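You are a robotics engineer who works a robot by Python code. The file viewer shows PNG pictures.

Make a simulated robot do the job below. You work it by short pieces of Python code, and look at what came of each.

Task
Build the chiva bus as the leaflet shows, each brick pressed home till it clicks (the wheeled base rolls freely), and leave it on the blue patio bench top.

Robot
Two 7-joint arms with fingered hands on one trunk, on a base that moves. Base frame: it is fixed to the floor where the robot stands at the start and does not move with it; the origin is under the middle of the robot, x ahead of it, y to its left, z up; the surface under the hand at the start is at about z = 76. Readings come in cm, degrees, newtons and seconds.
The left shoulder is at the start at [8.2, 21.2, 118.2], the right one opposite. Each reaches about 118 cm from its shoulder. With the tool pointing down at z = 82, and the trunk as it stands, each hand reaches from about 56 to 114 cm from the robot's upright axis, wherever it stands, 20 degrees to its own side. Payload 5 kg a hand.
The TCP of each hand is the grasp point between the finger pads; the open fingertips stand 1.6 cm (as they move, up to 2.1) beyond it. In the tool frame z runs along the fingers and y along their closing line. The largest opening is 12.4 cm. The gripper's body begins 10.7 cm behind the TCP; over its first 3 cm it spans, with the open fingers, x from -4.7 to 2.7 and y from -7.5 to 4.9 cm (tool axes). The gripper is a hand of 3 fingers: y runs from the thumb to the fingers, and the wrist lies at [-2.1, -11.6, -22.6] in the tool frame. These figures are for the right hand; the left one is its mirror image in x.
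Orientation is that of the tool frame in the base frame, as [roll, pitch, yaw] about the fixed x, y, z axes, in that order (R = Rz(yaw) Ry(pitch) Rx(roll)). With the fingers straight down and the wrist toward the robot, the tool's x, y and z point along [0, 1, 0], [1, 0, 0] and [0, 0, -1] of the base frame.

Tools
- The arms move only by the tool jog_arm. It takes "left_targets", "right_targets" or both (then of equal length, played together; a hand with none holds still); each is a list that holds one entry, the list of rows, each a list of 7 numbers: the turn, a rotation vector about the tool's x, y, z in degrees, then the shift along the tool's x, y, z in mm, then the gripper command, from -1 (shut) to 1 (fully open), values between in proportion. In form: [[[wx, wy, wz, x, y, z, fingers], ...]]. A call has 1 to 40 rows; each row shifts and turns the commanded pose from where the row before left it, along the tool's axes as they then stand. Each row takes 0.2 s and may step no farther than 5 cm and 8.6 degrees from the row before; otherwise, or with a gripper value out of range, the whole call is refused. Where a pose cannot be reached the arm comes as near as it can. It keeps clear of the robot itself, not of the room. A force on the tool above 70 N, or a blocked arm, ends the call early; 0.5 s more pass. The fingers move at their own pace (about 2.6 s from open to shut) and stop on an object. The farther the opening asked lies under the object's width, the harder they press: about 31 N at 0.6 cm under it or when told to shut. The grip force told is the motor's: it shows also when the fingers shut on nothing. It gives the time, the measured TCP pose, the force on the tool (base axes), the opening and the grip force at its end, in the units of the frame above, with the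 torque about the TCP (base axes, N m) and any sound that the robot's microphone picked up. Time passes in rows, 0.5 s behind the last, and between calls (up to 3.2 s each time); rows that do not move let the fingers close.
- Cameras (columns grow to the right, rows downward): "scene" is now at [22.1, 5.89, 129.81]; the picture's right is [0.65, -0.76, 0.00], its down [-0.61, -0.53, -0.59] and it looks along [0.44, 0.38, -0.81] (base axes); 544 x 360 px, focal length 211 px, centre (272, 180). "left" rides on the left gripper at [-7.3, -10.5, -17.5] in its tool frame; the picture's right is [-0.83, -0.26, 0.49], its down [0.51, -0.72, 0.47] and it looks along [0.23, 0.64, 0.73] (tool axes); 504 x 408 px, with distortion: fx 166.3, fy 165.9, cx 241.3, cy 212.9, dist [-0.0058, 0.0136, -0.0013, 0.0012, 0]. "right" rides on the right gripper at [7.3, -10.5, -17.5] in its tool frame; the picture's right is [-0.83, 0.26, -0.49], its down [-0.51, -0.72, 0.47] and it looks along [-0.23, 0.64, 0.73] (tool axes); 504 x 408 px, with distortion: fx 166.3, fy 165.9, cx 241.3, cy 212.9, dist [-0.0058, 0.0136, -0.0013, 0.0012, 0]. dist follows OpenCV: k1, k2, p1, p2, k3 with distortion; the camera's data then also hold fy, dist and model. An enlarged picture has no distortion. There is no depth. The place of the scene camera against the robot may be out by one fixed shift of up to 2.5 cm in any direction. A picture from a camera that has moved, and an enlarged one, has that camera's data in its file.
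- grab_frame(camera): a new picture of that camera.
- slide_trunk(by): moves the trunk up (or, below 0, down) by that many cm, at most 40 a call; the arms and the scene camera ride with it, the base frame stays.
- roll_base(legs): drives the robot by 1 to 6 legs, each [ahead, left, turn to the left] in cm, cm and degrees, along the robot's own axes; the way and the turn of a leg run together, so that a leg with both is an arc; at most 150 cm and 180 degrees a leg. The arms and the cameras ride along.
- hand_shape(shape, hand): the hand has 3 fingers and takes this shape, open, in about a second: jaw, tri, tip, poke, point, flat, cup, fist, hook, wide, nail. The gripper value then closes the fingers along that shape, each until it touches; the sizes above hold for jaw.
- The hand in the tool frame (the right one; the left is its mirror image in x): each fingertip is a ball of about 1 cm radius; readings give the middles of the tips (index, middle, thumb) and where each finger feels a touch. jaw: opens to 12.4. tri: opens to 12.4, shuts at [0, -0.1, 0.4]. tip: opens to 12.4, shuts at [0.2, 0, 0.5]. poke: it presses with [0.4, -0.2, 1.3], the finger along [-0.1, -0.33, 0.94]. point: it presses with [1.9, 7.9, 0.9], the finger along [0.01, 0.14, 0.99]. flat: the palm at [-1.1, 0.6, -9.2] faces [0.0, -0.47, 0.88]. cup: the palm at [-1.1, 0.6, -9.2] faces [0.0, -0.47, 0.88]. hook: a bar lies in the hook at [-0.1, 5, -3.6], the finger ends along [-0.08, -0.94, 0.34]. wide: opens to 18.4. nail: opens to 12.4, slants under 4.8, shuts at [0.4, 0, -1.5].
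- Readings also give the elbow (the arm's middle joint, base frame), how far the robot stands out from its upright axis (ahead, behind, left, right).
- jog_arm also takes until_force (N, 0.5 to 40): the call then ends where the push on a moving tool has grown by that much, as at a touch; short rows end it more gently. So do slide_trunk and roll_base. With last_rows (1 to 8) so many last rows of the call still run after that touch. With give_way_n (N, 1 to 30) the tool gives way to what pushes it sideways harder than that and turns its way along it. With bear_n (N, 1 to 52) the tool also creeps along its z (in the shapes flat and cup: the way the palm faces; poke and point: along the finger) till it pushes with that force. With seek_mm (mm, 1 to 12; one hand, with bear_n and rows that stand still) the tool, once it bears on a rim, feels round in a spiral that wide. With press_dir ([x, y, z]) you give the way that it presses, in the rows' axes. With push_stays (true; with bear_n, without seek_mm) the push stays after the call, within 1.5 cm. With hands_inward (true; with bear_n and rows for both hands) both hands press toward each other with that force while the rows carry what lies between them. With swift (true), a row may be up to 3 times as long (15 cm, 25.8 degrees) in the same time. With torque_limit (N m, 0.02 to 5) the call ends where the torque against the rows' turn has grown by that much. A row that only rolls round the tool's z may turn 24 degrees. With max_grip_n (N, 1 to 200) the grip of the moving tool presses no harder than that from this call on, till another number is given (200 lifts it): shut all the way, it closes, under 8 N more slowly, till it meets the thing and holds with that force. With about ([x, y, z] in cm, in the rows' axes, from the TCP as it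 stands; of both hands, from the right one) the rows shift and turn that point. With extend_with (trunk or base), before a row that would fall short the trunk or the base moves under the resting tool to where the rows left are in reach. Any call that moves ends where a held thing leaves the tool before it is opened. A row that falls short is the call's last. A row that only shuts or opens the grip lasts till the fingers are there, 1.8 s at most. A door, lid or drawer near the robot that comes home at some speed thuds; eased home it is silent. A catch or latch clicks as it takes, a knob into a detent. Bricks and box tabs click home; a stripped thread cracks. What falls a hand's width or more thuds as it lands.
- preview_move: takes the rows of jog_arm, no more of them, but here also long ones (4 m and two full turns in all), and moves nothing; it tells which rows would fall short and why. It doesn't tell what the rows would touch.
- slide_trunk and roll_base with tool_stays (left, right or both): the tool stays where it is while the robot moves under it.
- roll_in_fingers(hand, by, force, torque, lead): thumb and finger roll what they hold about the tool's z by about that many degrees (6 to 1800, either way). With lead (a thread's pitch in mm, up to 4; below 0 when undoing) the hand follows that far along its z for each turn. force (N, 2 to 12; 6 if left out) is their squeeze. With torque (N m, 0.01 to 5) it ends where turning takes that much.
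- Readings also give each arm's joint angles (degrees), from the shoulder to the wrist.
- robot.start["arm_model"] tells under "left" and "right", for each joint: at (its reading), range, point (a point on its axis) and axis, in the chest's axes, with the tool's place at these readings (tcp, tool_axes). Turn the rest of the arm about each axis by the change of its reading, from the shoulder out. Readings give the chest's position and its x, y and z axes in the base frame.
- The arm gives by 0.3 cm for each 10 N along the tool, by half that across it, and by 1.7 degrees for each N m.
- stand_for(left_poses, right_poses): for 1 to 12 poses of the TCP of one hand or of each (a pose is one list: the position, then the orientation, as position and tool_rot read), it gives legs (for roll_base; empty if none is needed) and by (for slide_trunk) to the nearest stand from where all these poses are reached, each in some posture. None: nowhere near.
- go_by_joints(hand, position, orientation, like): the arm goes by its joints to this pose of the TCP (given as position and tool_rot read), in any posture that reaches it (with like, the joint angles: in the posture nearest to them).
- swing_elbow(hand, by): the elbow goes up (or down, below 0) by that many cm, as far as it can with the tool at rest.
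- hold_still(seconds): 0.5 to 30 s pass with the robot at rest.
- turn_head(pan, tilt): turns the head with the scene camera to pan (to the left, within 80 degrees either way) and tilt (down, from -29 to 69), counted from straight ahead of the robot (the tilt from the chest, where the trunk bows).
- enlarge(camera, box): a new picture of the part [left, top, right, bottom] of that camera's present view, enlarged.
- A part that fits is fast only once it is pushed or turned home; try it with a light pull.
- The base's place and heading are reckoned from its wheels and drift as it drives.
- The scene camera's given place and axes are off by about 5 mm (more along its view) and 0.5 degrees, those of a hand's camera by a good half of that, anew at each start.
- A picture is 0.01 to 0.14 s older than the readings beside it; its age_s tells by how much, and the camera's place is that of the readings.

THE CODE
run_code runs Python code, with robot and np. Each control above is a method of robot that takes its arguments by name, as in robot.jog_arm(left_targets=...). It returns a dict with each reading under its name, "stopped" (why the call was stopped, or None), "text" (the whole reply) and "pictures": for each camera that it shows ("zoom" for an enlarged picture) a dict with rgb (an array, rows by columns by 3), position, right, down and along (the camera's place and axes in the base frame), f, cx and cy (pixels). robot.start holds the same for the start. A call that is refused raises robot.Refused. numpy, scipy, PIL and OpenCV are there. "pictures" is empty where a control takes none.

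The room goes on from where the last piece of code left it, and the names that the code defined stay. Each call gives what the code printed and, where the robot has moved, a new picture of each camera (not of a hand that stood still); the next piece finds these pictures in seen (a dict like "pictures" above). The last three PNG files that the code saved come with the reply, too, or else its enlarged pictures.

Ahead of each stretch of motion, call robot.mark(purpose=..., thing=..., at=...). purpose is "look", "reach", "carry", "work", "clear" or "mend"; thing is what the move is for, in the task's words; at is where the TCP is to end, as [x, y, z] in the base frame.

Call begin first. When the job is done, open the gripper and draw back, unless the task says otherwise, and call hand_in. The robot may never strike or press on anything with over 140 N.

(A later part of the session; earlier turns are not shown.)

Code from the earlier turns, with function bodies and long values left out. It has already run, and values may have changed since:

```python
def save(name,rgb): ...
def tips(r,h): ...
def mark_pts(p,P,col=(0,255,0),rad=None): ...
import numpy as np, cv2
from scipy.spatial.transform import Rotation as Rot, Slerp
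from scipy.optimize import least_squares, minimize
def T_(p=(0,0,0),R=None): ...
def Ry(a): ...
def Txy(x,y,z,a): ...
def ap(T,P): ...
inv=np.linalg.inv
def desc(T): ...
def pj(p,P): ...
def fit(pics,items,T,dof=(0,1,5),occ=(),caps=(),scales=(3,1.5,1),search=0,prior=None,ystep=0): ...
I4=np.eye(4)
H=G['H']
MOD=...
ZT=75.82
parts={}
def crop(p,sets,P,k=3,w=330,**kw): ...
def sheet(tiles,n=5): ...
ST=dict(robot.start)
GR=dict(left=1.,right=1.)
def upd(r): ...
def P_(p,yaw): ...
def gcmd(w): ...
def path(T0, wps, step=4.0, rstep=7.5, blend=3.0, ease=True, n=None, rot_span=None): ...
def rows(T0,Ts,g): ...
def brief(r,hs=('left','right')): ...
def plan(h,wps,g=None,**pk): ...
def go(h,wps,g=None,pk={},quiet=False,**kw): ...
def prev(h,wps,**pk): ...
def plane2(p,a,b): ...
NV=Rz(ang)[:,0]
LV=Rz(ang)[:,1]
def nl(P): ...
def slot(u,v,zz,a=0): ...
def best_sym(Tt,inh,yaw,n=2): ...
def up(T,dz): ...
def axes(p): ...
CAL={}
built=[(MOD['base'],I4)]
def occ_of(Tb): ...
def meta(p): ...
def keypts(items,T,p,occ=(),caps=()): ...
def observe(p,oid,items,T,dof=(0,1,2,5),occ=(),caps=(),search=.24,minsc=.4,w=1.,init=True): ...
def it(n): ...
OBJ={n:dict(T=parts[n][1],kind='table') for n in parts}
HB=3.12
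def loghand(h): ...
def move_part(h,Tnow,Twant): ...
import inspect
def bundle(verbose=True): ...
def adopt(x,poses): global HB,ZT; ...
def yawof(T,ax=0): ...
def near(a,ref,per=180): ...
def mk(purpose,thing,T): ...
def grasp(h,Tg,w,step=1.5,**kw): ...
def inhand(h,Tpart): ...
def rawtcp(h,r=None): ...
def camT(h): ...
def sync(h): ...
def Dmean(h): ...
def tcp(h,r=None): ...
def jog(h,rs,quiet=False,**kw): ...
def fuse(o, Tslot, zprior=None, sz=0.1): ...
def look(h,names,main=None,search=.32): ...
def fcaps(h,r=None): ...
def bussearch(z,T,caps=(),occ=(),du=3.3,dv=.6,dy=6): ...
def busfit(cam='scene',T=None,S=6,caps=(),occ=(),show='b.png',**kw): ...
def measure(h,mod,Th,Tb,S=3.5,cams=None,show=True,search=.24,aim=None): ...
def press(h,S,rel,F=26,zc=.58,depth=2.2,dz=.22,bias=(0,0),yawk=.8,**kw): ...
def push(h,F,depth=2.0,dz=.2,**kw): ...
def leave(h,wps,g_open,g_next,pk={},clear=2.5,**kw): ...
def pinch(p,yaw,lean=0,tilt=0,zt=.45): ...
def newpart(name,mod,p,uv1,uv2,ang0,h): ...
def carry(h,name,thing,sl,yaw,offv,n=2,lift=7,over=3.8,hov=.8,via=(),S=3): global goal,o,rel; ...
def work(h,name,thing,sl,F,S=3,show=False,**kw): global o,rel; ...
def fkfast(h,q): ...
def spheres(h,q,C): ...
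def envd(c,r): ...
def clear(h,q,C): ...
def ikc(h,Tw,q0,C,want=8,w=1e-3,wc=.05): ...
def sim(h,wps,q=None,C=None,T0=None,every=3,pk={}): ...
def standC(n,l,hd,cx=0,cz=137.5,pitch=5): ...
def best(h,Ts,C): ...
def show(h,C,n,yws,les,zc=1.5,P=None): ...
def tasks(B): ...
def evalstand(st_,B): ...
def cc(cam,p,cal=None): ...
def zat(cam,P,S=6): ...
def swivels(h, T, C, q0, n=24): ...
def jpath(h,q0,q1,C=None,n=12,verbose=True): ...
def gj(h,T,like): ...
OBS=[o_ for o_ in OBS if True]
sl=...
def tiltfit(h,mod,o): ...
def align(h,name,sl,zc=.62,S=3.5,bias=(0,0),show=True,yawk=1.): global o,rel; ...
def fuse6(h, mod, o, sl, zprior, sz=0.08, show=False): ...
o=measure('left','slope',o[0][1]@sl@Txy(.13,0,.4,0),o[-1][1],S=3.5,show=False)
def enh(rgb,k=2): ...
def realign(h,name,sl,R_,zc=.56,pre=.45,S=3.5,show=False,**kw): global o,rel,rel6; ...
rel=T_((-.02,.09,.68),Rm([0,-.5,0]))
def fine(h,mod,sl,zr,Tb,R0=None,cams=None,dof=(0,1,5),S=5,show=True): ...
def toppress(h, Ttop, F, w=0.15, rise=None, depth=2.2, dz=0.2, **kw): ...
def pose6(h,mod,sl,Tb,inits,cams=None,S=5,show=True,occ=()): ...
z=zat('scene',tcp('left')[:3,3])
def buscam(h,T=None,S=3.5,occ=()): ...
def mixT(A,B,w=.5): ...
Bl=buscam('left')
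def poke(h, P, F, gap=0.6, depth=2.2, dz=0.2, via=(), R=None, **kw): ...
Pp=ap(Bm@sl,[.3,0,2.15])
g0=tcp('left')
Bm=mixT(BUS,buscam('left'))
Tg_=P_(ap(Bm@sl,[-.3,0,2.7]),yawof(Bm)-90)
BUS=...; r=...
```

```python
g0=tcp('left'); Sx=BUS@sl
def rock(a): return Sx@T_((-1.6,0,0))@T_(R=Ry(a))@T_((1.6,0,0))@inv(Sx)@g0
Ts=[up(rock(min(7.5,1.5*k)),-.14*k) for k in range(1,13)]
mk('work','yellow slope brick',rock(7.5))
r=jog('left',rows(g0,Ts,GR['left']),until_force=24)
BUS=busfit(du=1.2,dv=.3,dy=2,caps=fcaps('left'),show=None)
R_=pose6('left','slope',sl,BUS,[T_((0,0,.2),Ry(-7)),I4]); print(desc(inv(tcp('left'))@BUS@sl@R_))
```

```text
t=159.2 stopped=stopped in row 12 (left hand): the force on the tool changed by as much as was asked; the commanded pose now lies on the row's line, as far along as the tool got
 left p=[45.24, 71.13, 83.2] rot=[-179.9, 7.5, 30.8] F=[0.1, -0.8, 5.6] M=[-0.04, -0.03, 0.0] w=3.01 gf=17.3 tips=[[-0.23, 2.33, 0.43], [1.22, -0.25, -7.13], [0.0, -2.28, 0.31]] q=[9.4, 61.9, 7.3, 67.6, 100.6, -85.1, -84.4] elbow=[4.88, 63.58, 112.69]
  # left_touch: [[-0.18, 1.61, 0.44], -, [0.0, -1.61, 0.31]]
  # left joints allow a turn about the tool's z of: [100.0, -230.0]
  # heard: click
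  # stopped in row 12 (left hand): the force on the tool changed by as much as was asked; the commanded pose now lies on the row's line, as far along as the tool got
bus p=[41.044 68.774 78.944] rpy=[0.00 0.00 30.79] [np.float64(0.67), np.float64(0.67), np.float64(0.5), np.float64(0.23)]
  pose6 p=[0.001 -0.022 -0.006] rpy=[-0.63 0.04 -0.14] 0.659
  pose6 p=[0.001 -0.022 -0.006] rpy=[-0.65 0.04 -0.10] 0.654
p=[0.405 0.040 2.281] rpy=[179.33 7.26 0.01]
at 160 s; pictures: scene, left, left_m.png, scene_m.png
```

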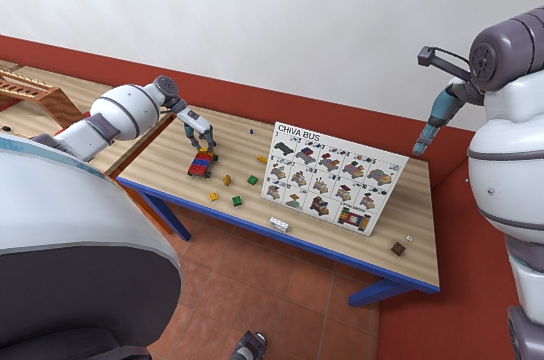

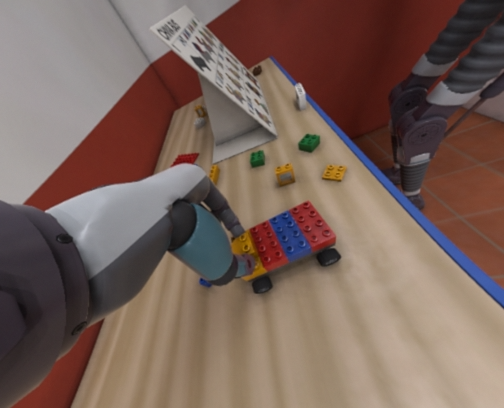

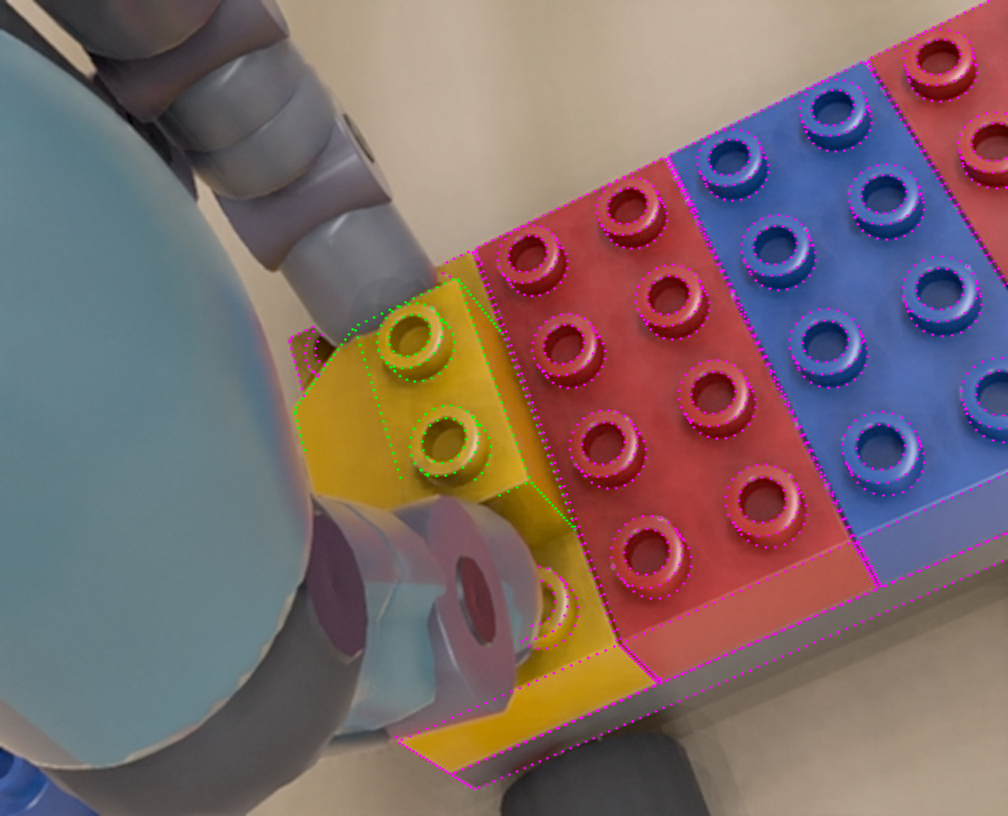

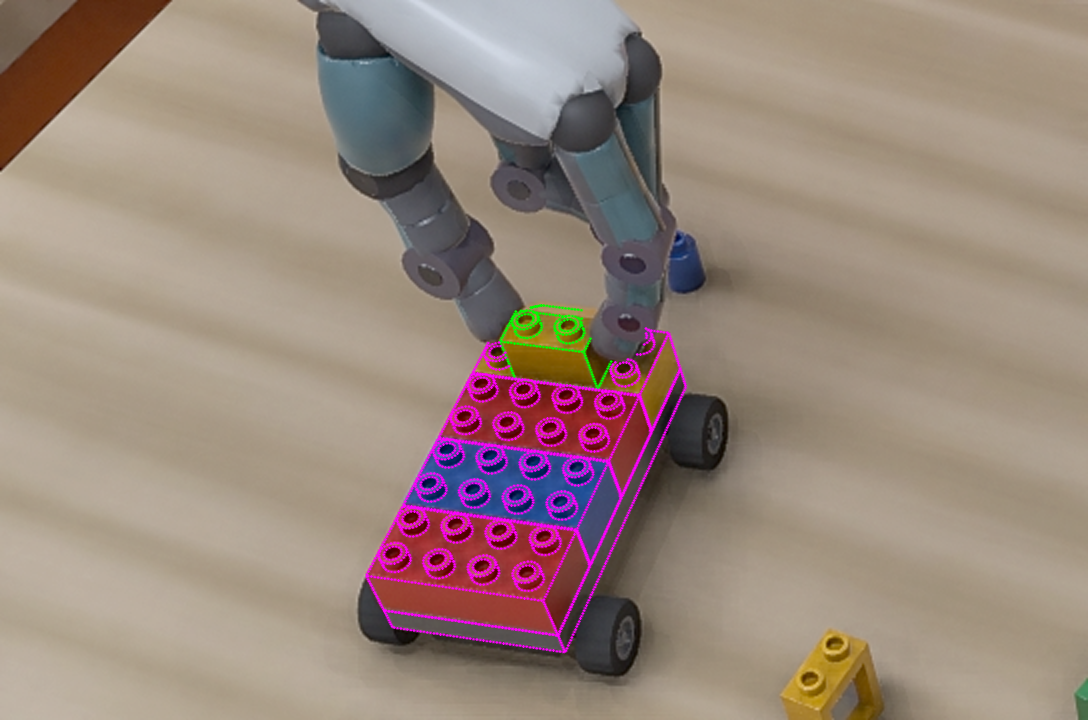

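```python
built.append((MOD['slope'],sl))
pG=parts['greenB'][1]; yw=near(yawof(pG),50,90); Tg_=P_(pG[:3,3]+[0,0,2.42],yw); print(desc(pG),yw)
wps=[up(tcp('left'),4.5),P_((41,58,87.5),0),up(Tg_,6.5),up(Tg_,3)]
sim('left',wps,every=5)
yw2=near(yawof(pG),-30,90); Tg2=P_(pG[:3,3]+[0,0,2.42],yw2); wps2=[up(tcp('left'),4.5),up(Tg2,7.5),up(Tg2,3)]
sim('left',wps2,every=5)
for (n_,l_,u_) in[(63,47,-90),(63,47,-105)]:
    p=NV*n_+LV*l_; evalstand((17,20,22),Txy(p[0],p[1],BUS[2,3],u_))
```

```text
p=[38.069 44.611 75.738] rpy=[0.00 0.00 -121.28] 58.71923848138886
0 [45.1 71.2 85.1] e=0.00 [  8.  63.   9.  69. 101. -86. -83.] elbow [  4.  64. 114.] clear 11.5 bench/hand
5 [42.9 64.3 87.6] e=0.00 [-16.  54.  33.  98.  86. -67. -44.] elbow [ -8.  61. 110.] clear 14.0 bench/hand
10 [40.6 56.3 87.1] e=0.00 [-19.  36.  34. 122.  45. -66.   4.] elbow [-14.  51. 102.] clear 13.5 bench/hand
15 [38.8 48.  85.4] e=0.00 [-10.  17.  24. 134.   4. -85.  35.] elbow [-12.  37.  92.] clear 11.8 bench/hand
19 [38.1 44.6 81.2] e=0.00 [ -8.   9.  17. 132. -13. -87.  46.] elbow [-11.  30.  90.] clear 7.6 bench/hand
worst (np.float64(7.55852400083972), 'bench/hand', 19)
0 [45.1 71.2 85.1] e=0.00 [  8.  63.   9.  69. 101. -86. -83.] elbow [  4.  64. 114.] clear 11.5 bench/hand
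5 [40.8 55.1 86.5] e=0.00 [-18.  52.  29. 107.  86. -69. -50.] elbow [ -9.  60. 109.] clear 12.9 bench/hand
10 [38.1 44.6 81.2] e=0.00 [-22.  40.  23. 121.  64. -60. -32.] elbow [-15.  53. 104.] clear 7.2 leaflet/hand
worst (np.float64(7.200631889311756), 'leaflet/hand', 10)
(17, 20, 22) l:slope 4.1(bench/) m4; l:greenB 4.1(bench/) m12; l:yp 3.6(bench/) m10; l:winA 5.8(bench/) m27; l:y14 4.1(bench/) m22; l:roof 3.5(bench/) m39; l:b14 3.7(leafle) m34; l:bus rear 9.3(bench/) m20; l:bus top 13.8(bench/) m12; r:rpB 3.6(bench/) m63; r:winB 5.5(leafle) m20; r:white 0.7(leafle) m10; r:brown 4.1(bench/) m19; r:wind 5.8(bench/) m11; r:pl near 7.9(leafle) m25; r:pl far 7.8(leafle) m32; r:win 10.8(bench/) m15; r:white put 5.9(leafle) m11; r:brown put 8.0(leafle) m21
(17, 20, 22) l:slope 4.1(bench/) m4; l:greenB 4.1(bench/) m12; l:yp 3.6(bench/) m10; l:winA 5.8(bench/) m27; l:y14 4.1(bench/) m22; l:roof 3.5(bench/) m39; l:b14 3.7(leafle) m34; l:bus rear 9.3(bench/) m24; l:bus top 13.8(bench/) m15; r:rpB 3.6(bench/) m63; r:winB 5.5(leafle) m20; r:white 0.7(leafle) m10; r:brown 4.1(bench/) m19; r:wind 5.8(bench/) m11; r:pl near 7.9(bench/) m33; r:pl far 8.4(bench/) m30; r:win 10.8(bench/) m12; r:white put 7.8(leafle) m15; r:brown put 8.0(bench/) m21
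at 160 s; pictures: none, as the robot has not moved
```

```python
mk('reach','green 2x2 brick',Tg2)
r=leave('left',wps2,gcmd(4.6),gcmd(4.6),max_grip_n=17)
look('left',['greenB'],'greenB'); BUS=busfit(du=1.2,dv=.3,dy=2,show=None)
r=grasp('left',Tg2@T_((-.1,0,0)),1.8)
if r:
    inh=inhand('left',pG); print(desc(inh)); sl=slot(3,2,H)
    carry('left','greenB','green 2x2 brick',sl,31,(0,0),n=4,lift=8,over=2.8,hov=.9)
    rel6=fuse6('left','b22',o,sl,(tcp('left')@inh)[2,3]-(ZT+HB+H))
```

```text
t=163.8 stopped=None
 left p=[37.87, 44.48, 81.17] rot=[179.9, 0.1, 58.7] F=[0.2, -0.5, -0.2] M=[0.01, 0.02, -0.03] w=4.63 gf=0.0 tips=[[0.04, 3.21, 0.55], [1.21, -0.38, -5.76], [-0.01, -3.39, 0.37]] q=[-24.4, 44.3, 22.1, 121.2, 65.0, -55.8, -29.1] elbow=[-15.01, 55.91, 106.54]
  # left joints allow a turn about the tool's z of: [190.0, -100.0]
greenB p=[38.159 44.573 75.755] rpy=[0.00 0.00 -120.92] 0.65 [ 0.09 -0.04  0.02]
bus p=[40.928 68.887 78.944] rpy=[0.00 0.00 28.65] [np.float64(0.28), np.float64(0.28), np.float64(0.28), np.float64(0.14)]
t=167.0 stopped=None
 left p=[38.06, 44.51, 78.04] rot=[179.8, 0.1, 58.7] F=[-0.8, -0.2, 0.9] M=[0.03, 0.02, -0.02] w=2.64 gf=17.2 tips=[[-0.25, 2.22, 0.57], [1.19, -0.37, -6.58], [0.08, -2.43, 0.3]] q=[-23.1, 43.4, 18.9, 118.0, 64.1, -53.4, -31.3] elbow=[-14.73, 54.63, 105.55]
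  # left_touch: [[-0.17, 1.6, 0.43], -, [0.04, -1.62, 0.3]]
  # left joints allow a turn about the tool's z of: [180.0, -80.0]
p=[0.159 -0.010 2.256] rpy=[179.97 -0.13 -179.97]
t=170.0 stopped=None
 left p=[39.53, 68.04, 84.29] rot=[179.9, -0.1, 118.8] F=[-0.3, -0.5, 0.1] M=[0.01, 0.0, -0.01] w=2.62 gf=17.2 tips=[[-0.25, 2.22, 0.57], [1.27, -0.33, -7.13], [-0.11, -2.38, 0.29]] q=[-16.1, 35.1, 37.8, 111.6, 35.9, -65.0, 14.9] elbow=[-13.3, 50.55, 101.03]
  # left_touch: [[-0.07, 1.57, 0.45], -, [-0.09, -1.65, 0.36]]
  # left joints allow a turn about the tool's z of: [200.0, -240.0]
left held p=[39.577 68.216 81.816] rpy=[0.04 0.28 -61.26] 0.63 | bus p=[41.032 68.688 78.903] rpy=[0.00 0.00 30.84] 0.61
scene held p=[39.469 68.252 81.953] rpy=[0.04 0.28 -61.96] 0.67 | bus p=[40.980 68.745 78.944] rpy=[0.00 0.00 30.75] 0.64
  rel left [0.108 0.341 0.994] -2.1
  rel scene [0.05  0.349 1.089] -2.71
  fused [0.051 0.313 1.087] -2.25 z prior 1.09
  joint p=[-0.004 0.272 1.098] rpy=[-0.91 1.15 -2.03] 0.65
at 170 s; pictures: scene, left, a.png, left_m.png, scene_m.png
```

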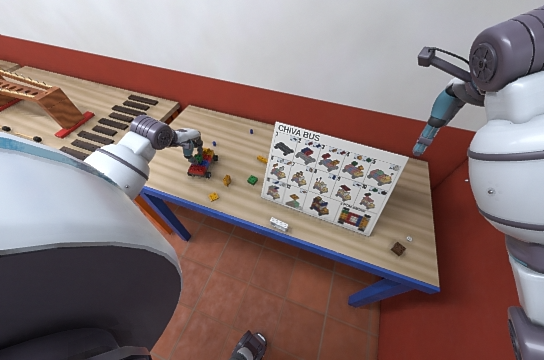

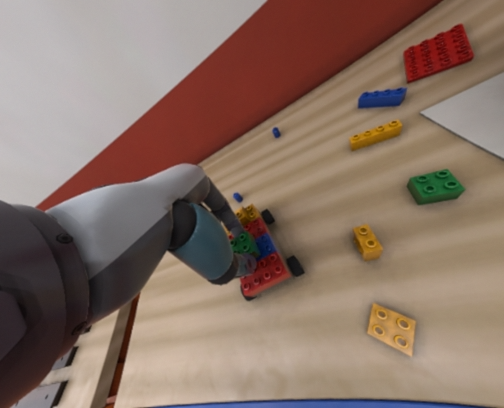

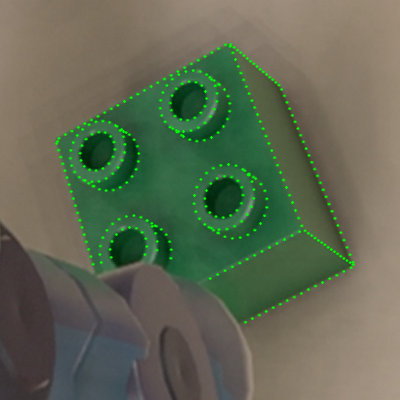

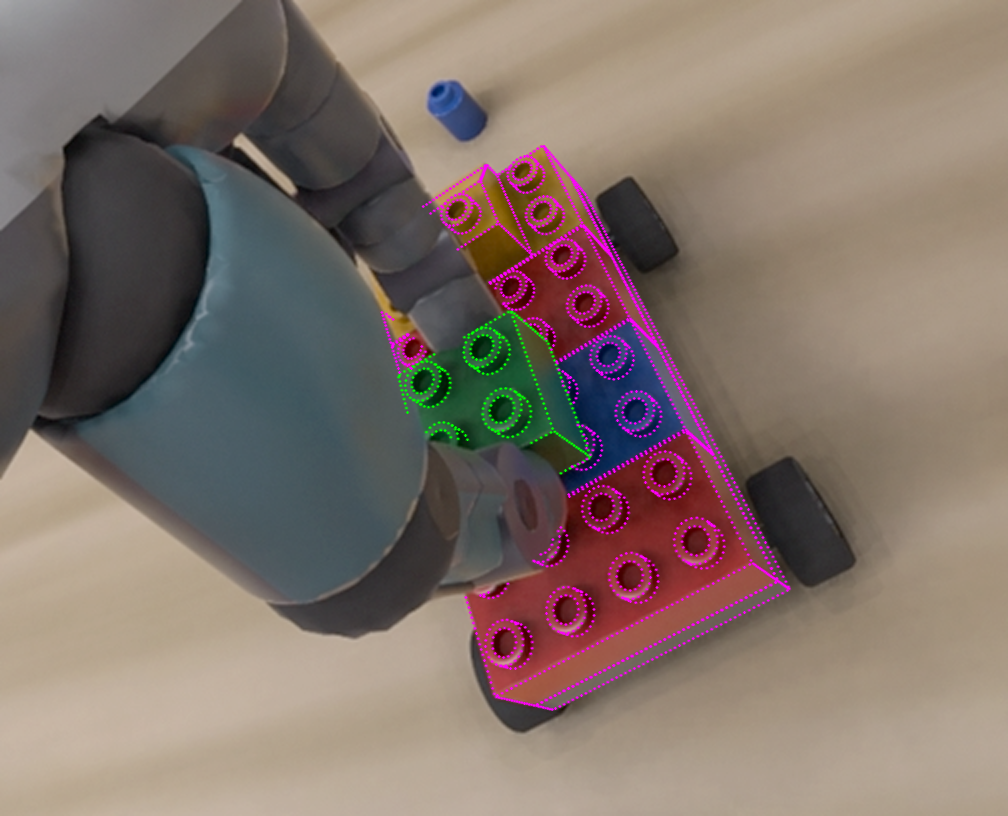

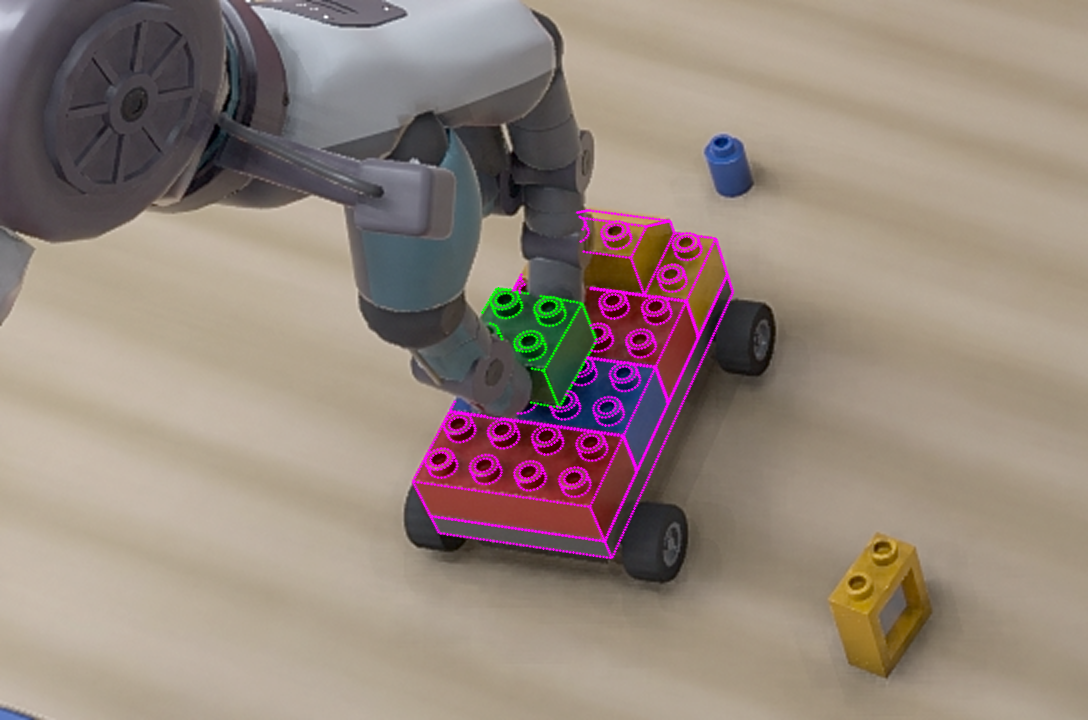

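```python
def avg_rel(rel,rel6):
    R=Rot.from_matrix([rel[:3,:3],rel6[:3,:3]]).mean().as_matrix(); return T_((rel[:3,3]+rel6[:3,3])/2,R)
realign('left','greenB',sl,avg_rel(rel,rel6),zc=.62,pre=0)
rel=avg_rel(rel,rel6); print(desc(rel))
if np.hypot(*rel[:2,3])<.12:
    r=work('left','greenB','green 2x2 brick',sl,22,S=3.5,depth=1.9,dz=.18,show=True)
```

```text
t=171.2 stopped=None
 left p=[39.72, 67.78, 83.61] rot=[179.4, -0.6, 120.9] F=[-0.2, 0.2, -0.6] M=[-0.02, -0.02, 0.01] w=2.62 gf=17.2 tips=[[-0.25, 2.22, 0.57], [1.27, -0.33, -7.13], [-0.11, -2.38, 0.29]] q=[-15.3, 33.8, 37.0, 112.1, 32.5, -65.1, 17.1] elbow=[-13.07, 49.6, 100.18]
  # left_touch: [[-0.17, 1.54, 0.54], -, [-0.14, -1.59, 0.21]]
  # left joints allow a turn about the tool's z of: [210.0, -240.0]
  by arm p=[0.087 -0.032 0.585] rpy=[0.03 -0.11 -0.09]
left held p=[39.753 67.901 81.361] rpy=[0.11 0.03 -59.02] 0.65 | bus p=[41.091 68.722 78.971] rpy=[0.00 0.00 30.81] 0.59
scene held p=[39.632 67.899 81.407] rpy=[0.11 0.03 -58.94] 0.69 | bus p=[40.988 68.741 78.944] rpy=[0.00 0.00 30.72] 0.65
  rel left [ 0.03  -0.021  0.47 ] 0.17
  rel scene [ 0.004 -0.03   0.543] 0.34
  fused [-0.024 -0.057  0.564] 0.21 z prior 0.58
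  joint p=[-0.047 -0.065 0.587] rpy=[-0.07 0.01 0.11] 0.66
p=[-0.035 -0.061 0.575] rpy=[-0.03 0.01 0.16]
t=174.2 stopped=stopped in row 12 (left hand): the force on the tool changed by as much as was asked; the commanded pose now lies on the row's line, as far along as the tool got
 left p=[39.97, 67.85, 83.24] rot=[179.4, -0.6, 120.9] F=[-0.6, 0.5, 3.1] M=[0.02, 0.01, 0.05] w=2.61 gf=17.2 tips=[[-0.25, 2.22, 0.57], [1.27, -0.33, -7.13], [0.04, -2.4, 0.33]] q=[-15.0, 33.8, 36.7, 111.5, 32.4, -64.6, 17.0] elbow=[-12.77, 49.47, 99.96]
  # left_touch: [[-0.23, 1.54, 0.54], -, [-0.02, -1.64, 0.28]]
  # left joints allow a turn about the tool's z of: [200.0, -240.0]
  # stopped in row 12 (left hand): the force on the tool changed by as much as was asked; the commanded pose now lies on the row's line, as far along as the tool got
left held p=[39.807 68.028 80.880] rpy=[0.00 0.00 -60.98] 0.55 | bus p=[41.131 68.889 78.895] rpy=[0.00 0.00 29.80] 0.58
scene held p=[39.724 68.168 80.864] rpy=[0.00 0.00 -61.36] 0.59 | bus p=[41.083 68.899 78.944] rpy=[0.00 0.00 29.74] 0.64
  rel left [ 0.023 -0.09   0.065] -0.77
  rel scene [0.058 0.04  0.   ] -1.1
  fused [-0.027 -0.106  0.137] -0.85 z prior None
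at 174 s; pictures: scene, left, left_m.png, scene_m.png
```

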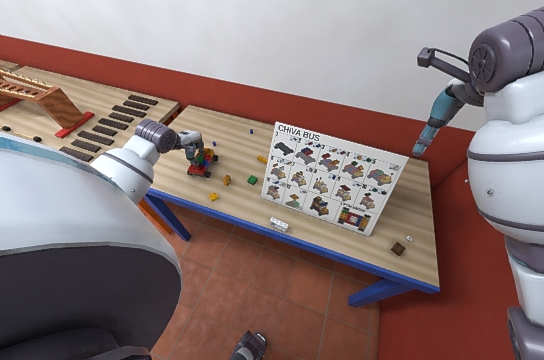

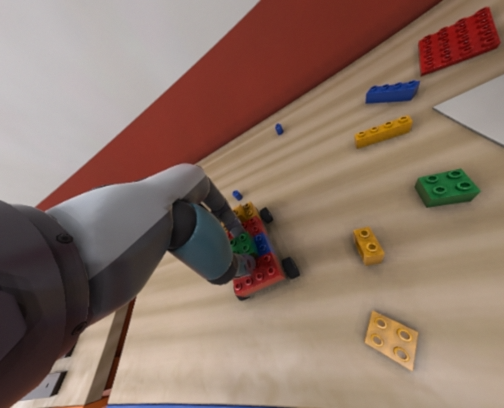

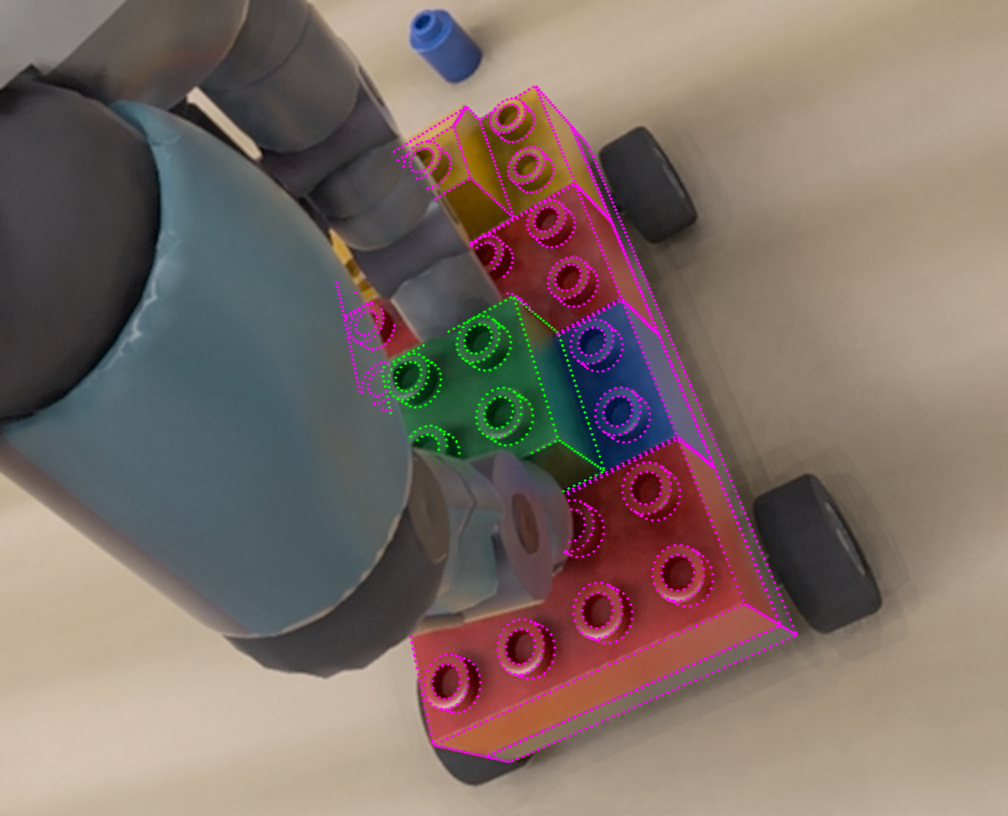

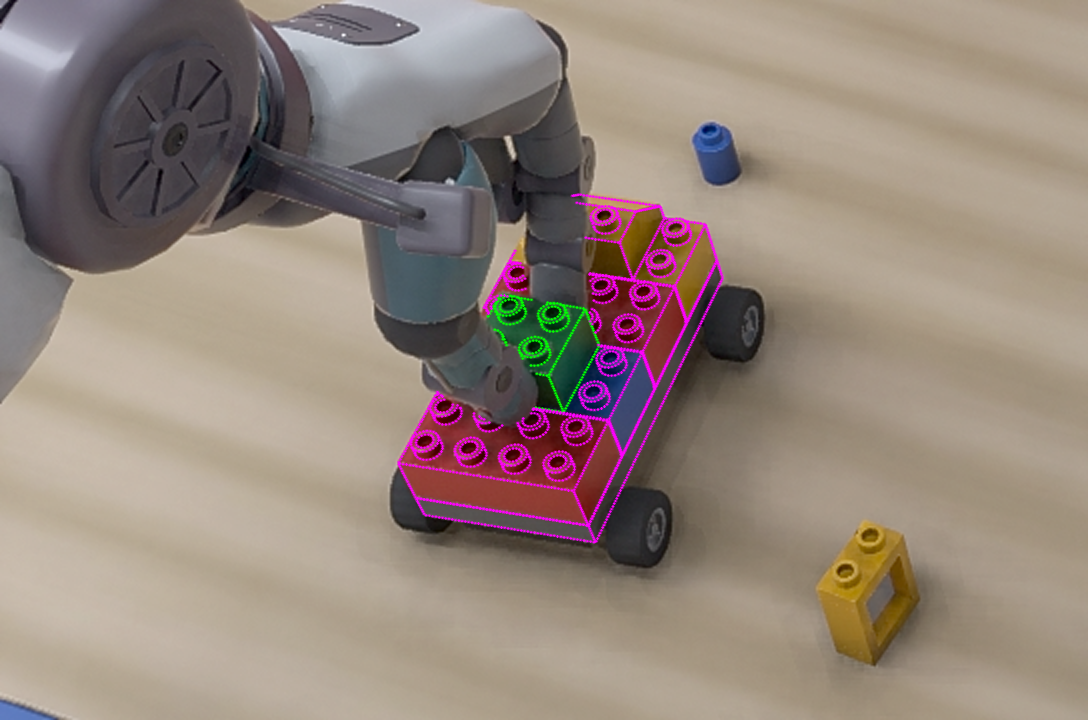

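```python
def hitch(h,dz,wopen,wshut,F,grip=17,depth=1.8,dxy=(0,0,0)):
    g0=tcp(h); Fz=max(ST[h+'_force'][2],0)
    g1=T_(dxy)@up(g0,dz+.04*Fz)
    rs=[[0,0,0,0,0,0,gcmd(wopen)]]+rows(g0,[g1],gcmd(wopen))+[[0,0,0,0,0,0,gcmd(wshut)]]*2
    r=jog(h,rs,max_grip_n=grip)
    return push(h,F,depth=depth,dz=.18)
mk('work','green 2x2 brick',tcp('left'))
r=hitch('left',.36,3.6,1.8,22)
BUS=busfit(T=o[-1][1],du=.6,dv=.3,dy=2,caps=fcaps('left'),show=None)
R_=pose6('left','b22',sl,BUS,[T_((0,0,.1))],show=False)
```

```text
t=176.9 stopped=None
 left p=[39.72, 67.88, 83.46] rot=[179.4, -0.6, 120.9] F=[-0.8, 0.3, 0.4] M=[0.0, 0.02, 0.0] w=2.84 gf=16.8 tips=[[-0.23, 2.36, 0.59], [1.21, -0.42, -6.74], [-0.06, -2.3, 0.39]] q=[-15.2, 33.9, 36.9, 111.8, 32.6, -65.0, 17.0] elbow=[-13.25, 49.42, 99.78]
  # left_touch: [[-0.18, 1.62, 0.51], -, [0.01, -1.48, 0.36]]
  # left joints allow a turn about the tool's z of: [210.0, -240.0]
t=179.6 stopped=stopped in row 10 (left hand): the force on the tool changed by as much as was asked; the commanded pose now lies on the row's line, as far along as the tool got
 left p=[39.86, 68.08, 83.26] rot=[179.1, -0.5, 120.9] F=[-0.9, 1.2, 2.8] M=[0.01, -0.05, 0.02] w=2.84 gf=16.9 tips=[[-0.23, 2.36, 0.59], [1.27, -0.19, -7.08], [-0.06, -2.3, 0.39]] q=[-15.1, 33.7, 36.8, 111.5, 32.5, -64.4, 16.9] elbow=[-13.03, 49.3, 99.79]
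  # left_touch: [[-0.15, 1.56, 0.54], -, [0.0, -1.45, 0.31]]
  # left joints allow a turn about the tool's z of: [210.0, -240.0]
  # heard: click
  # stopped in row 10 (left hand): the force on the tool changed by as much as was asked; the commanded pose now lies on the row's line, as far along as the tool got
bus p=[41.156 68.863 78.944] rpy=[0.00 0.00 29.07] [np.float64(0.57), np.float64(0.57), np.float64(0.57), np.float64(0.26)]
  pose6 p=[-0.006 -0.029 -0.019] rpy=[-0.97 0.05 -0.39] 0.676
at 180 s; pictures: scene, 687_zoom.png, 689_zoom.png, 691_zoom.png
```

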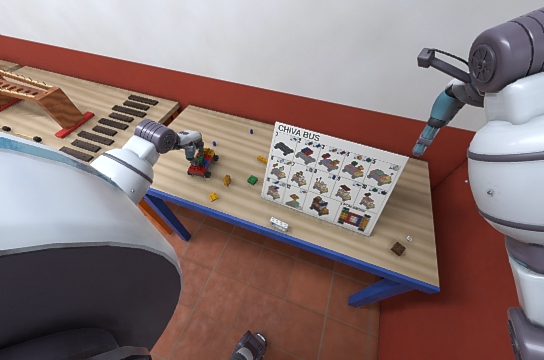

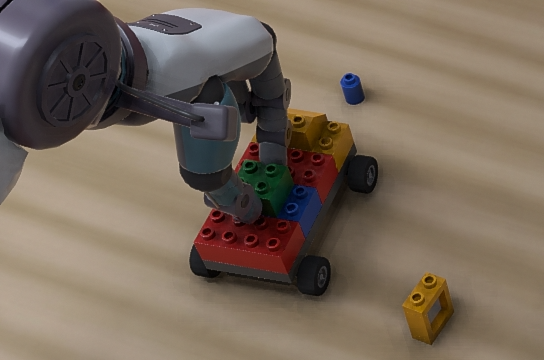

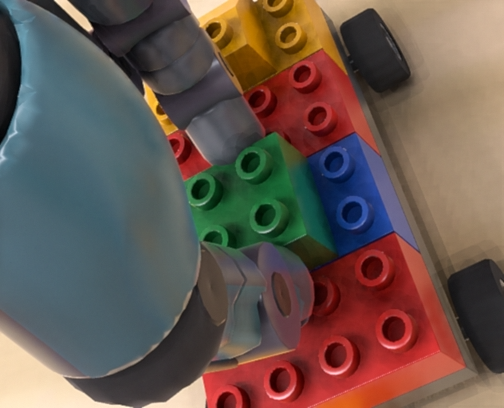

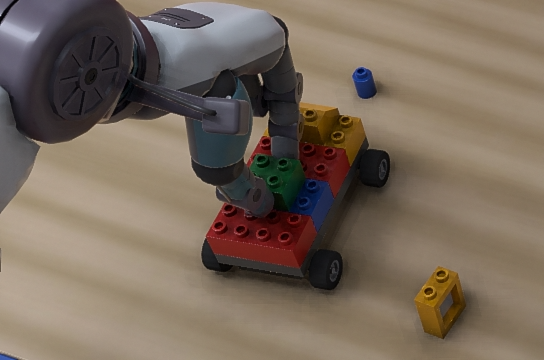

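```python
built.append((MOD['b22'],sl))
inb=inv(tcp('left'))@BUS; p=NV*63+LV*47.5; Bn=Txy(p[0],p[1],ZT+HB,-92); goal=Bn@inv(inb)
g0=tcp('left'); wps=[up(g0,1.0),up(goal,1.0),up(goal,.45)]
sim('left',wps,every=5); print(desc(goal))
mk('carry','chiva bus',goal)
r=go('left',[up(g0,1.0)],pk=dict(step=.6))
z=zat('scene',BUS[:3,3]+[0,0,2]); T,sc=fit([z],built,tcp('left')@inb,dof=(0,1,3,4,5),search=.32,caps=fcaps('left')); print(desc(T),sc)
```

```text
0 [39.8 68.  83.9] e=0.00 [-16.  34.  37. 112.  34. -64.  16.] elbow [-13.  50. 100.] clear 10.2 bench/hand
5 [40.5 68.1 84.3] e=0.00 [-21.  45.  38. 102.  69. -58. -26.] elbow [-13.  56. 107.] clear 10.6 bench/hand
10 [41.1 68.2 84.3] e=0.00 [-14.  52.  32.  90.  91. -71. -67.] elbow [ -7.  60. 109.] clear 10.6 bench/hand
15 [41.8 68.4 84.3] e=0.00 [ -1.  60.  17.  78.  99. -90. -98.] elbow [  1.  63. 112.] clear 10.6 bench/hand
18 [42.  68.4 83.7] e=0.00 [   6.   61.    9.   74.   98.  -96. -109.] elbow [  4.  63. 113.] clear 10.1 bench/hand
worst (np.float64(10.064065223988246), 'bench/hand', 18)
p=[41.997 68.408 83.287] rpy=[179.01 -0.53 -0.08]
t=181.0 stopped=None
 left p=[39.69, 67.94, 84.08] rot=[179.3, -0.5, 121.0] F=[-0.3, -0.2, -0.7] M=[0.0, -0.03, 0.03] w=2.86 gf=16.7 tips=[[-0.23, 2.36, 0.59], [1.27, -0.19, -7.08], [-0.06, -2.3, 0.39]] q=[-15.4, 34.0, 37.4, 112.3, 32.9, -65.4, 17.1] elbow=[-13.27, 49.8, 100.05]
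  # left_touch: [[-0.18, 1.62, 0.44], -, [0.0, -1.49, 0.26]]
  # left joints allow a turn about the tool's z of: [210.0, -240.0]
p=[40.920 68.673 79.834] rpy=[1.47 0.87 28.89] 0.628356511290768
at 181 s; pictures: scene, left, 696_zoom.png
```

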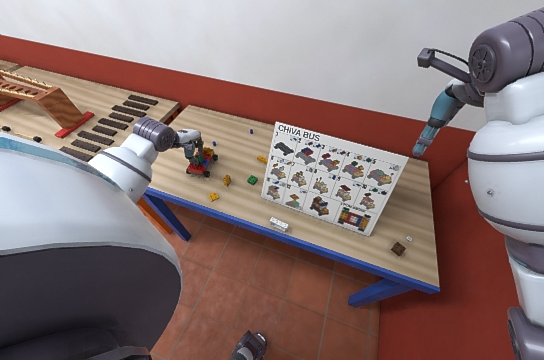

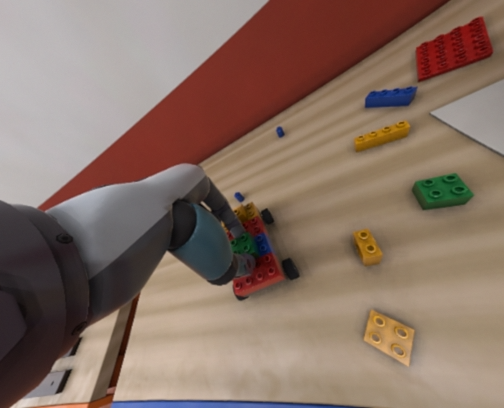

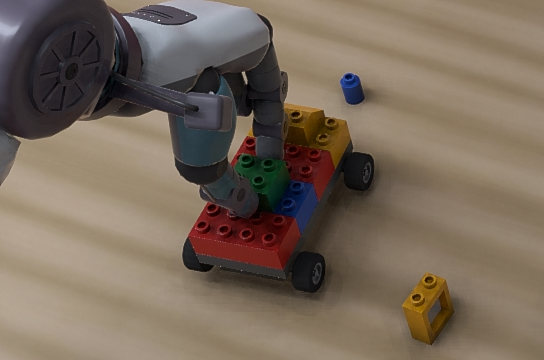

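```python
r=go('left',[up(goal,.85)],pk=dict(rstep=7),quiet=True)
r=push('left',3,depth=1.6,dz=.2)
BUS=tcp('left')@inb; BUS=Txy(BUS[0,3],BUS[1,3],ZT+HB,yawof(BUS))
Th_=pinch(ap(BUS@slot(1,2,0),[0,0,1.25]),yawof(BUS)+90,-25)
wps=[up(tcp('left'),4),up(Th_,7)]; sim('left',wps,every=5)
mk('clear','chiva bus',up(Th_,7))
r=leave('left',wps,gcmd(4.4),gcmd(8.0))
BUS=busfit(du=1.2,dv=.5,dy=4); Bl=buscam('left')
```

```text
t=187.0 stopped=stopped in row 6 (left hand): the force on the tool changed by as much as was asked; the commanded pose now lies on the row's line, as far along as the tool got
 left p=[41.95, 68.29, 83.29] rot=[178.9, -0.3, 0.0] F=[1.0, -0.5, 0.7] M=[-0.02, 0.02, 0.03] w=2.86 gf=17.0 tips=[[-0.23, 2.36, 0.59], [1.27, -0.19, -7.08], [-0.01, -2.34, 0.31]] q=[5.8, 63.4, 6.7, 73.9, 101.0, -93.5, -109.3] elbow=[3.52, 64.28, 113.67]
  # left_touch: [[-0.15, 1.66, 0.49], -, [-0.04, -1.52, 0.3]]
  # left joints allow a turn about the tool's z of: [80.0, -210.0]
  # stopped in row 6 (left hand): the force on the tool changed by as much as was asked; the commanded pose now lies on the row's line, as far along as the tool got
0 [41.9 68.4 85.2] e=0.00 [   5.   65.    8.   75.  102.  -94. -108.] elbow [  3.  64. 115.] clear 11.6 bench/hand
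5 [42.  69.4 87.3] e=0.00 [ -2.  63.  19.  74. 107. -87. -82.] elbow [  0.  64. 114.] clear 13.2 bench/hand
10 [42.1 71.  87.5] e=0.00 [-11.  59.  29.  77. 106. -73. -52.] elbow [ -4.  63. 113.] clear 13.4 bench/hand
14 [42.1 71.8 87.6] e=0.00 [-17.  56.  35.  82. 102. -64. -30.] elbow [ -7.  62. 112.] clear 13.6 bench/hand
worst (np.float64(11.573437776804761), 'bench/hand', 0)
t=191.9 stopped=None
 left p=[42.08, 71.7, 87.6] rot=[179.8, 25.1, 87.9] F=[0.7, 1.2, 0.1] M=[0.03, 0.02, -0.02] w=8.29 gf=0.1 tips=[[0.05, 4.95, 0.5], [1.26, -0.45, -5.66], [0.01, -5.12, 0.35]] q=[-18.0, 56.4, 34.6, 82.5, 102.2, -63.5, -29.9] elbow=[-7.54, 62.33, 112.33]
  # left joints allow a turn about the tool's z of: [130.0, -200.0]
bus p=[42.005 66.694 78.944] rpy=[0.00 0.00 -91.90] [np.float64(0.72), np.float64(0.72), np.float64(0.36), np.float64(0.34)]
bus left p=[42.158 66.500 78.944] rpy=[0.00 0.00 -91.84] 0.67
at 192 s; pictures: scene, left, b.png
```

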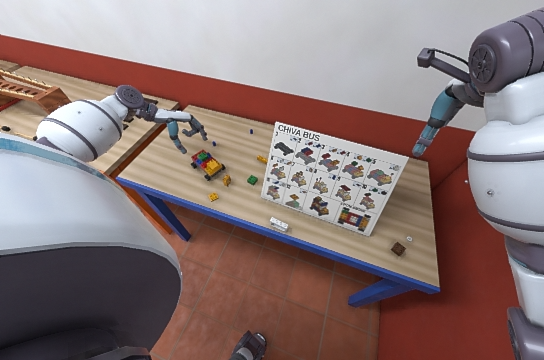

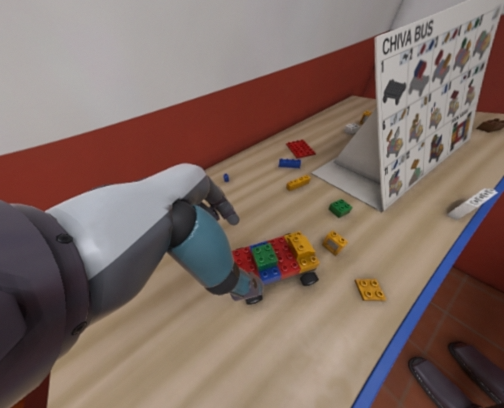

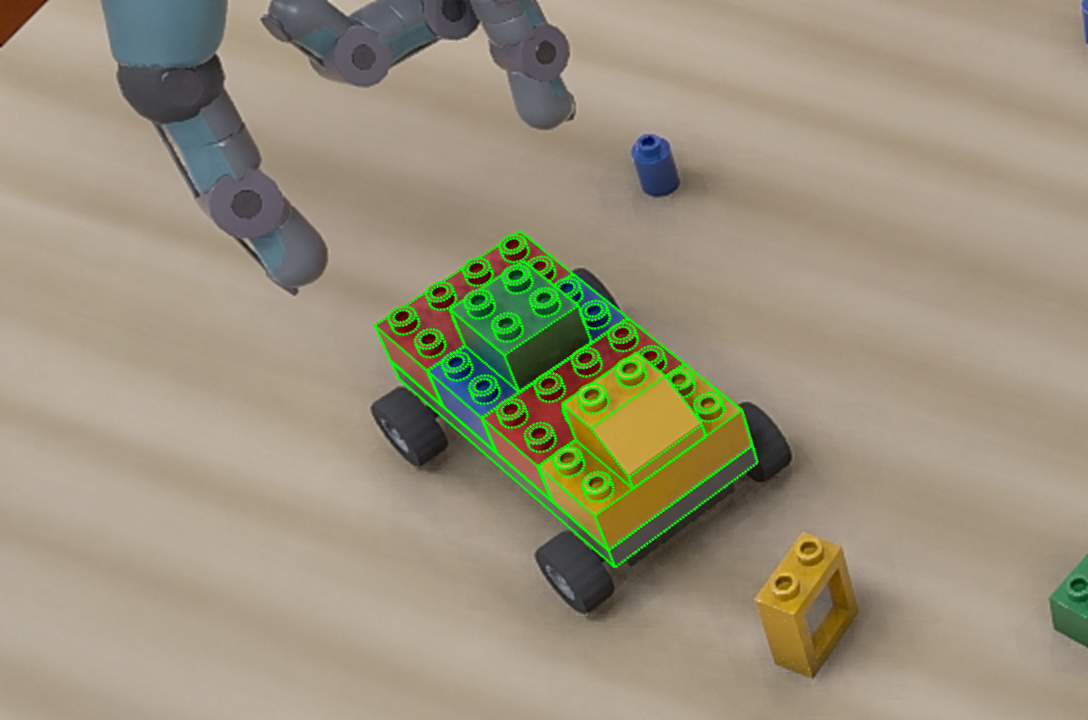

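```python
def lookr(h,names,search=.5):
    cp=fcaps(h); tl=[]
    for n in names:
        q=zat(h,parts[n][1][:3,3]+[0,0,1],6); rnd=MOD[parts[n][0]]['kind']=='round'
        T,sc=observe(q,n,it(n),parts[n][1],search=search,minsc=.5,caps=cp,dof=(0,1) if rnd else (0,1,2,5)); print(n,desc(T),round(sc,2),np.round(T[:3,3]-parts[n][1][:3,3],2))
        tl.append(crop(q,[(it(n),T)],T[:3,3]+[0,0,1],k=2,w=300,caps=cp))
    save('a.png',sheet(tl,min(5,len(tl))))
sync('right')
lookr('right',['brown','roof'])
lookr('left',['greenA','winA','yp','y14','b14','roof'])
src=inspect.getsource(bundle) if False else None
def bundle(verbose=True,zt=(75.97,.04),skip=()):
    obs=[o_ for o_ in OBS if o_['oid'] not in skip]
    ids=sorted({o['oid'] for o in obs}); off={}; x0=[*CAL['scene'],*CAL['left'],*CAL['right'],ZT,HB]
    for n in ids:
        T=OBJ[n]['T']; off[n]=len(x0); x0+=[T[0,3],T[1,3],np.degrees(np.arctan2(T[1,0],T[0,0]))]
        if OBJ[n]['kind']=='held': x0+=[T[2,3]]
    keys=sorted({(o['cam'],tuple(np.round(o['p']['position'],2))) for o in obs if o['cam']!='scene'}); ko={}
    for k in keys: ko[k]=len(x0); x0+=[0]*6
    def pose(x,n):
        a=x[off[n]:]; k=OBJ[n]['kind']
        return Txy(a[0],a[1],x[18] if k=='table' else x[18]+x[19] if k=='base' else a[3],a[2])
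    def f(x):
        cal=dict(scene=x[:6],left=x[6:12],right=x[12:18])
        r=[x[:3]/2,x[3:6]/.4,x[6:9]/[.25,.25,.45],x[9:12]/.3,x[12:15]/[.25,.25,.45],x[15:18]/.3,[(x[18]-zt[0])/zt[1]]]
        for o in obs:
            c=cal[o['cam']]
            if o['cam']!='scene': j=ko[(o['cam'],tuple(np.round(o['p']['position'],2)))]; c=c+x[j:j+6]
            r.append(((pj(cc(o['cam'],o['p'],c),ap(pose(x,o['oid']),o['P']))-o['uv'])*o['w']/3.).ravel())
        for n in ids:
            b=OBJ[n]
            if b['kind']=='held':
                t=(inv(b['tcp'])@pose(x,n))[:3,3]; r.append([(t[1]-b['y'])/.1,(t[2]-(b['zg']-x[18]))/.15,(t[0]-b.get('x',0))/b.get('sx',.15)])
        for j in ko.values(): r.append(x[j:j+6]/[.08,.08,.08,.12,.12,.12])
        return np.concatenate(r)
    s=least_squares(f,np.array(x0,float),x_scale='jac',max_nfev=12)
    x=s.x
    if verbose:
        print(np.round(x[:18].reshape(3,6),3),np.round(x[18:20],3)); k=19; out=[]
        for o in obs:
            e=s.fun[k:k+32]*3/o['w']; k+=32; e=np.sqrt((e**2).mean())
            if e>.6: out.append('%s/%s %.1f'%(o['cam'][0],o['oid'],e))
        print(', '.join(out)); print(np.round(s.fun[k:],1))
    return x,{n:pose(x,n) for n in ids}
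x,poses=bundle()
for n in poses:
    if n in parts: print(n,np.round(poses[n][:3,3]-parts[n][1][:3,3],2),end='; ')
```

```text
brown p=[60.666 -10.434 75.344] rpy=[0.00 0.00 173.13] 0.61 [-0.13 -0.05 -0.39]
roof p=[76.739 41.029 75.756] rpy=[0.00 0.00 -6.43] 0.7 [-0.09 -0.01  0.02]
greenA p=[49.614 46.694 75.758] rpy=[0.00 0.00 -81.65] 0.76 [ 0.19 -0.32  0.02]
winA p=[42.214 53.951 75.571] rpy=[0.00 0.00 16.86] 0.72 [ 0.23 -0.42 -0.17]
yp p=[33.731 53.250 75.754] rpy=[0.00 0.00 -107.94] 0.76 [ 0.14 -0.29  0.02]
y14 p=[61.161 50.533 75.582] rpy=[0.00 0.00 7.54] 0.72 [ 0.34 -0.4  -0.16]
b14 p=[70.117 48.355 75.579] rpy=[0.00 0.00 -31.89] 0.67 [ 0.41 -0.42 -0.16]
roof p=[76.859 40.881 75.902] rpy=[0.00 0.00 -6.32] 0.67 [ 0.03 -0.16  0.16]
[[ 0.603 -1.61   1.263  0.122  0.04   0.129]
 [-0.014  0.054 -0.435 -0.073 -0.012  0.03 ]
 [ 0.202 -0.039 -0.346  0.046  0.191 -0.12 ]] [75.971  3.203]
l/winA 0.6
[ 0.4 -0.5 -0.4 -0.4 -1.2 -0.7  0.2 -0.4  0.   0.3  0.3 -0.2 -0.2  0.3
  0.  -0.7  1.  -0.7 -0.2 -0.4  0.7 -0.2  0.7 -0.3 -0.7  0.1  0.1  0.1
  0.1  0.1 -0.   0.  -0.   0.5 -0.4  0.5  0.7  0.3 -0.2  0.2  0.1  0.8
 -0.1 -0.1 -0.2  0.2 -0.4  0.3  0.2  0.1 -0.3  0.4 -0.2  0.   0.3  0.3
 -0.2 -0.1  0.1 -0.2 -0.2 -0.1  0.1]
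b14 [-0.02 -0.02  0.23]; blue24 [-0.   -0.03  0.23]; brown [-0.05  0.06  0.23]; greenA [ 0.   -0.02  0.23]; greenB [ 0.01 -0.02  0.23]; redA [ 0.01 -0.01  0.23]; redB [-0.02 -0.02  0.23]; roof [-0.02 -0.01  0.23]; slope [0.08 0.07 0.23]; white [-0.03  0.03  0.23]; winA [ 0.01 -0.02  0.23]; winB [-0.04  0.04  0.23]; wind [-0.   -0.    0.23]; y14 [-0.01 -0.02  0.23]; yel24 [ 0.01 -0.01  0.23]; yp [ 0.01 -0.02  0.23];
at 192 s; pictures: a.png
```

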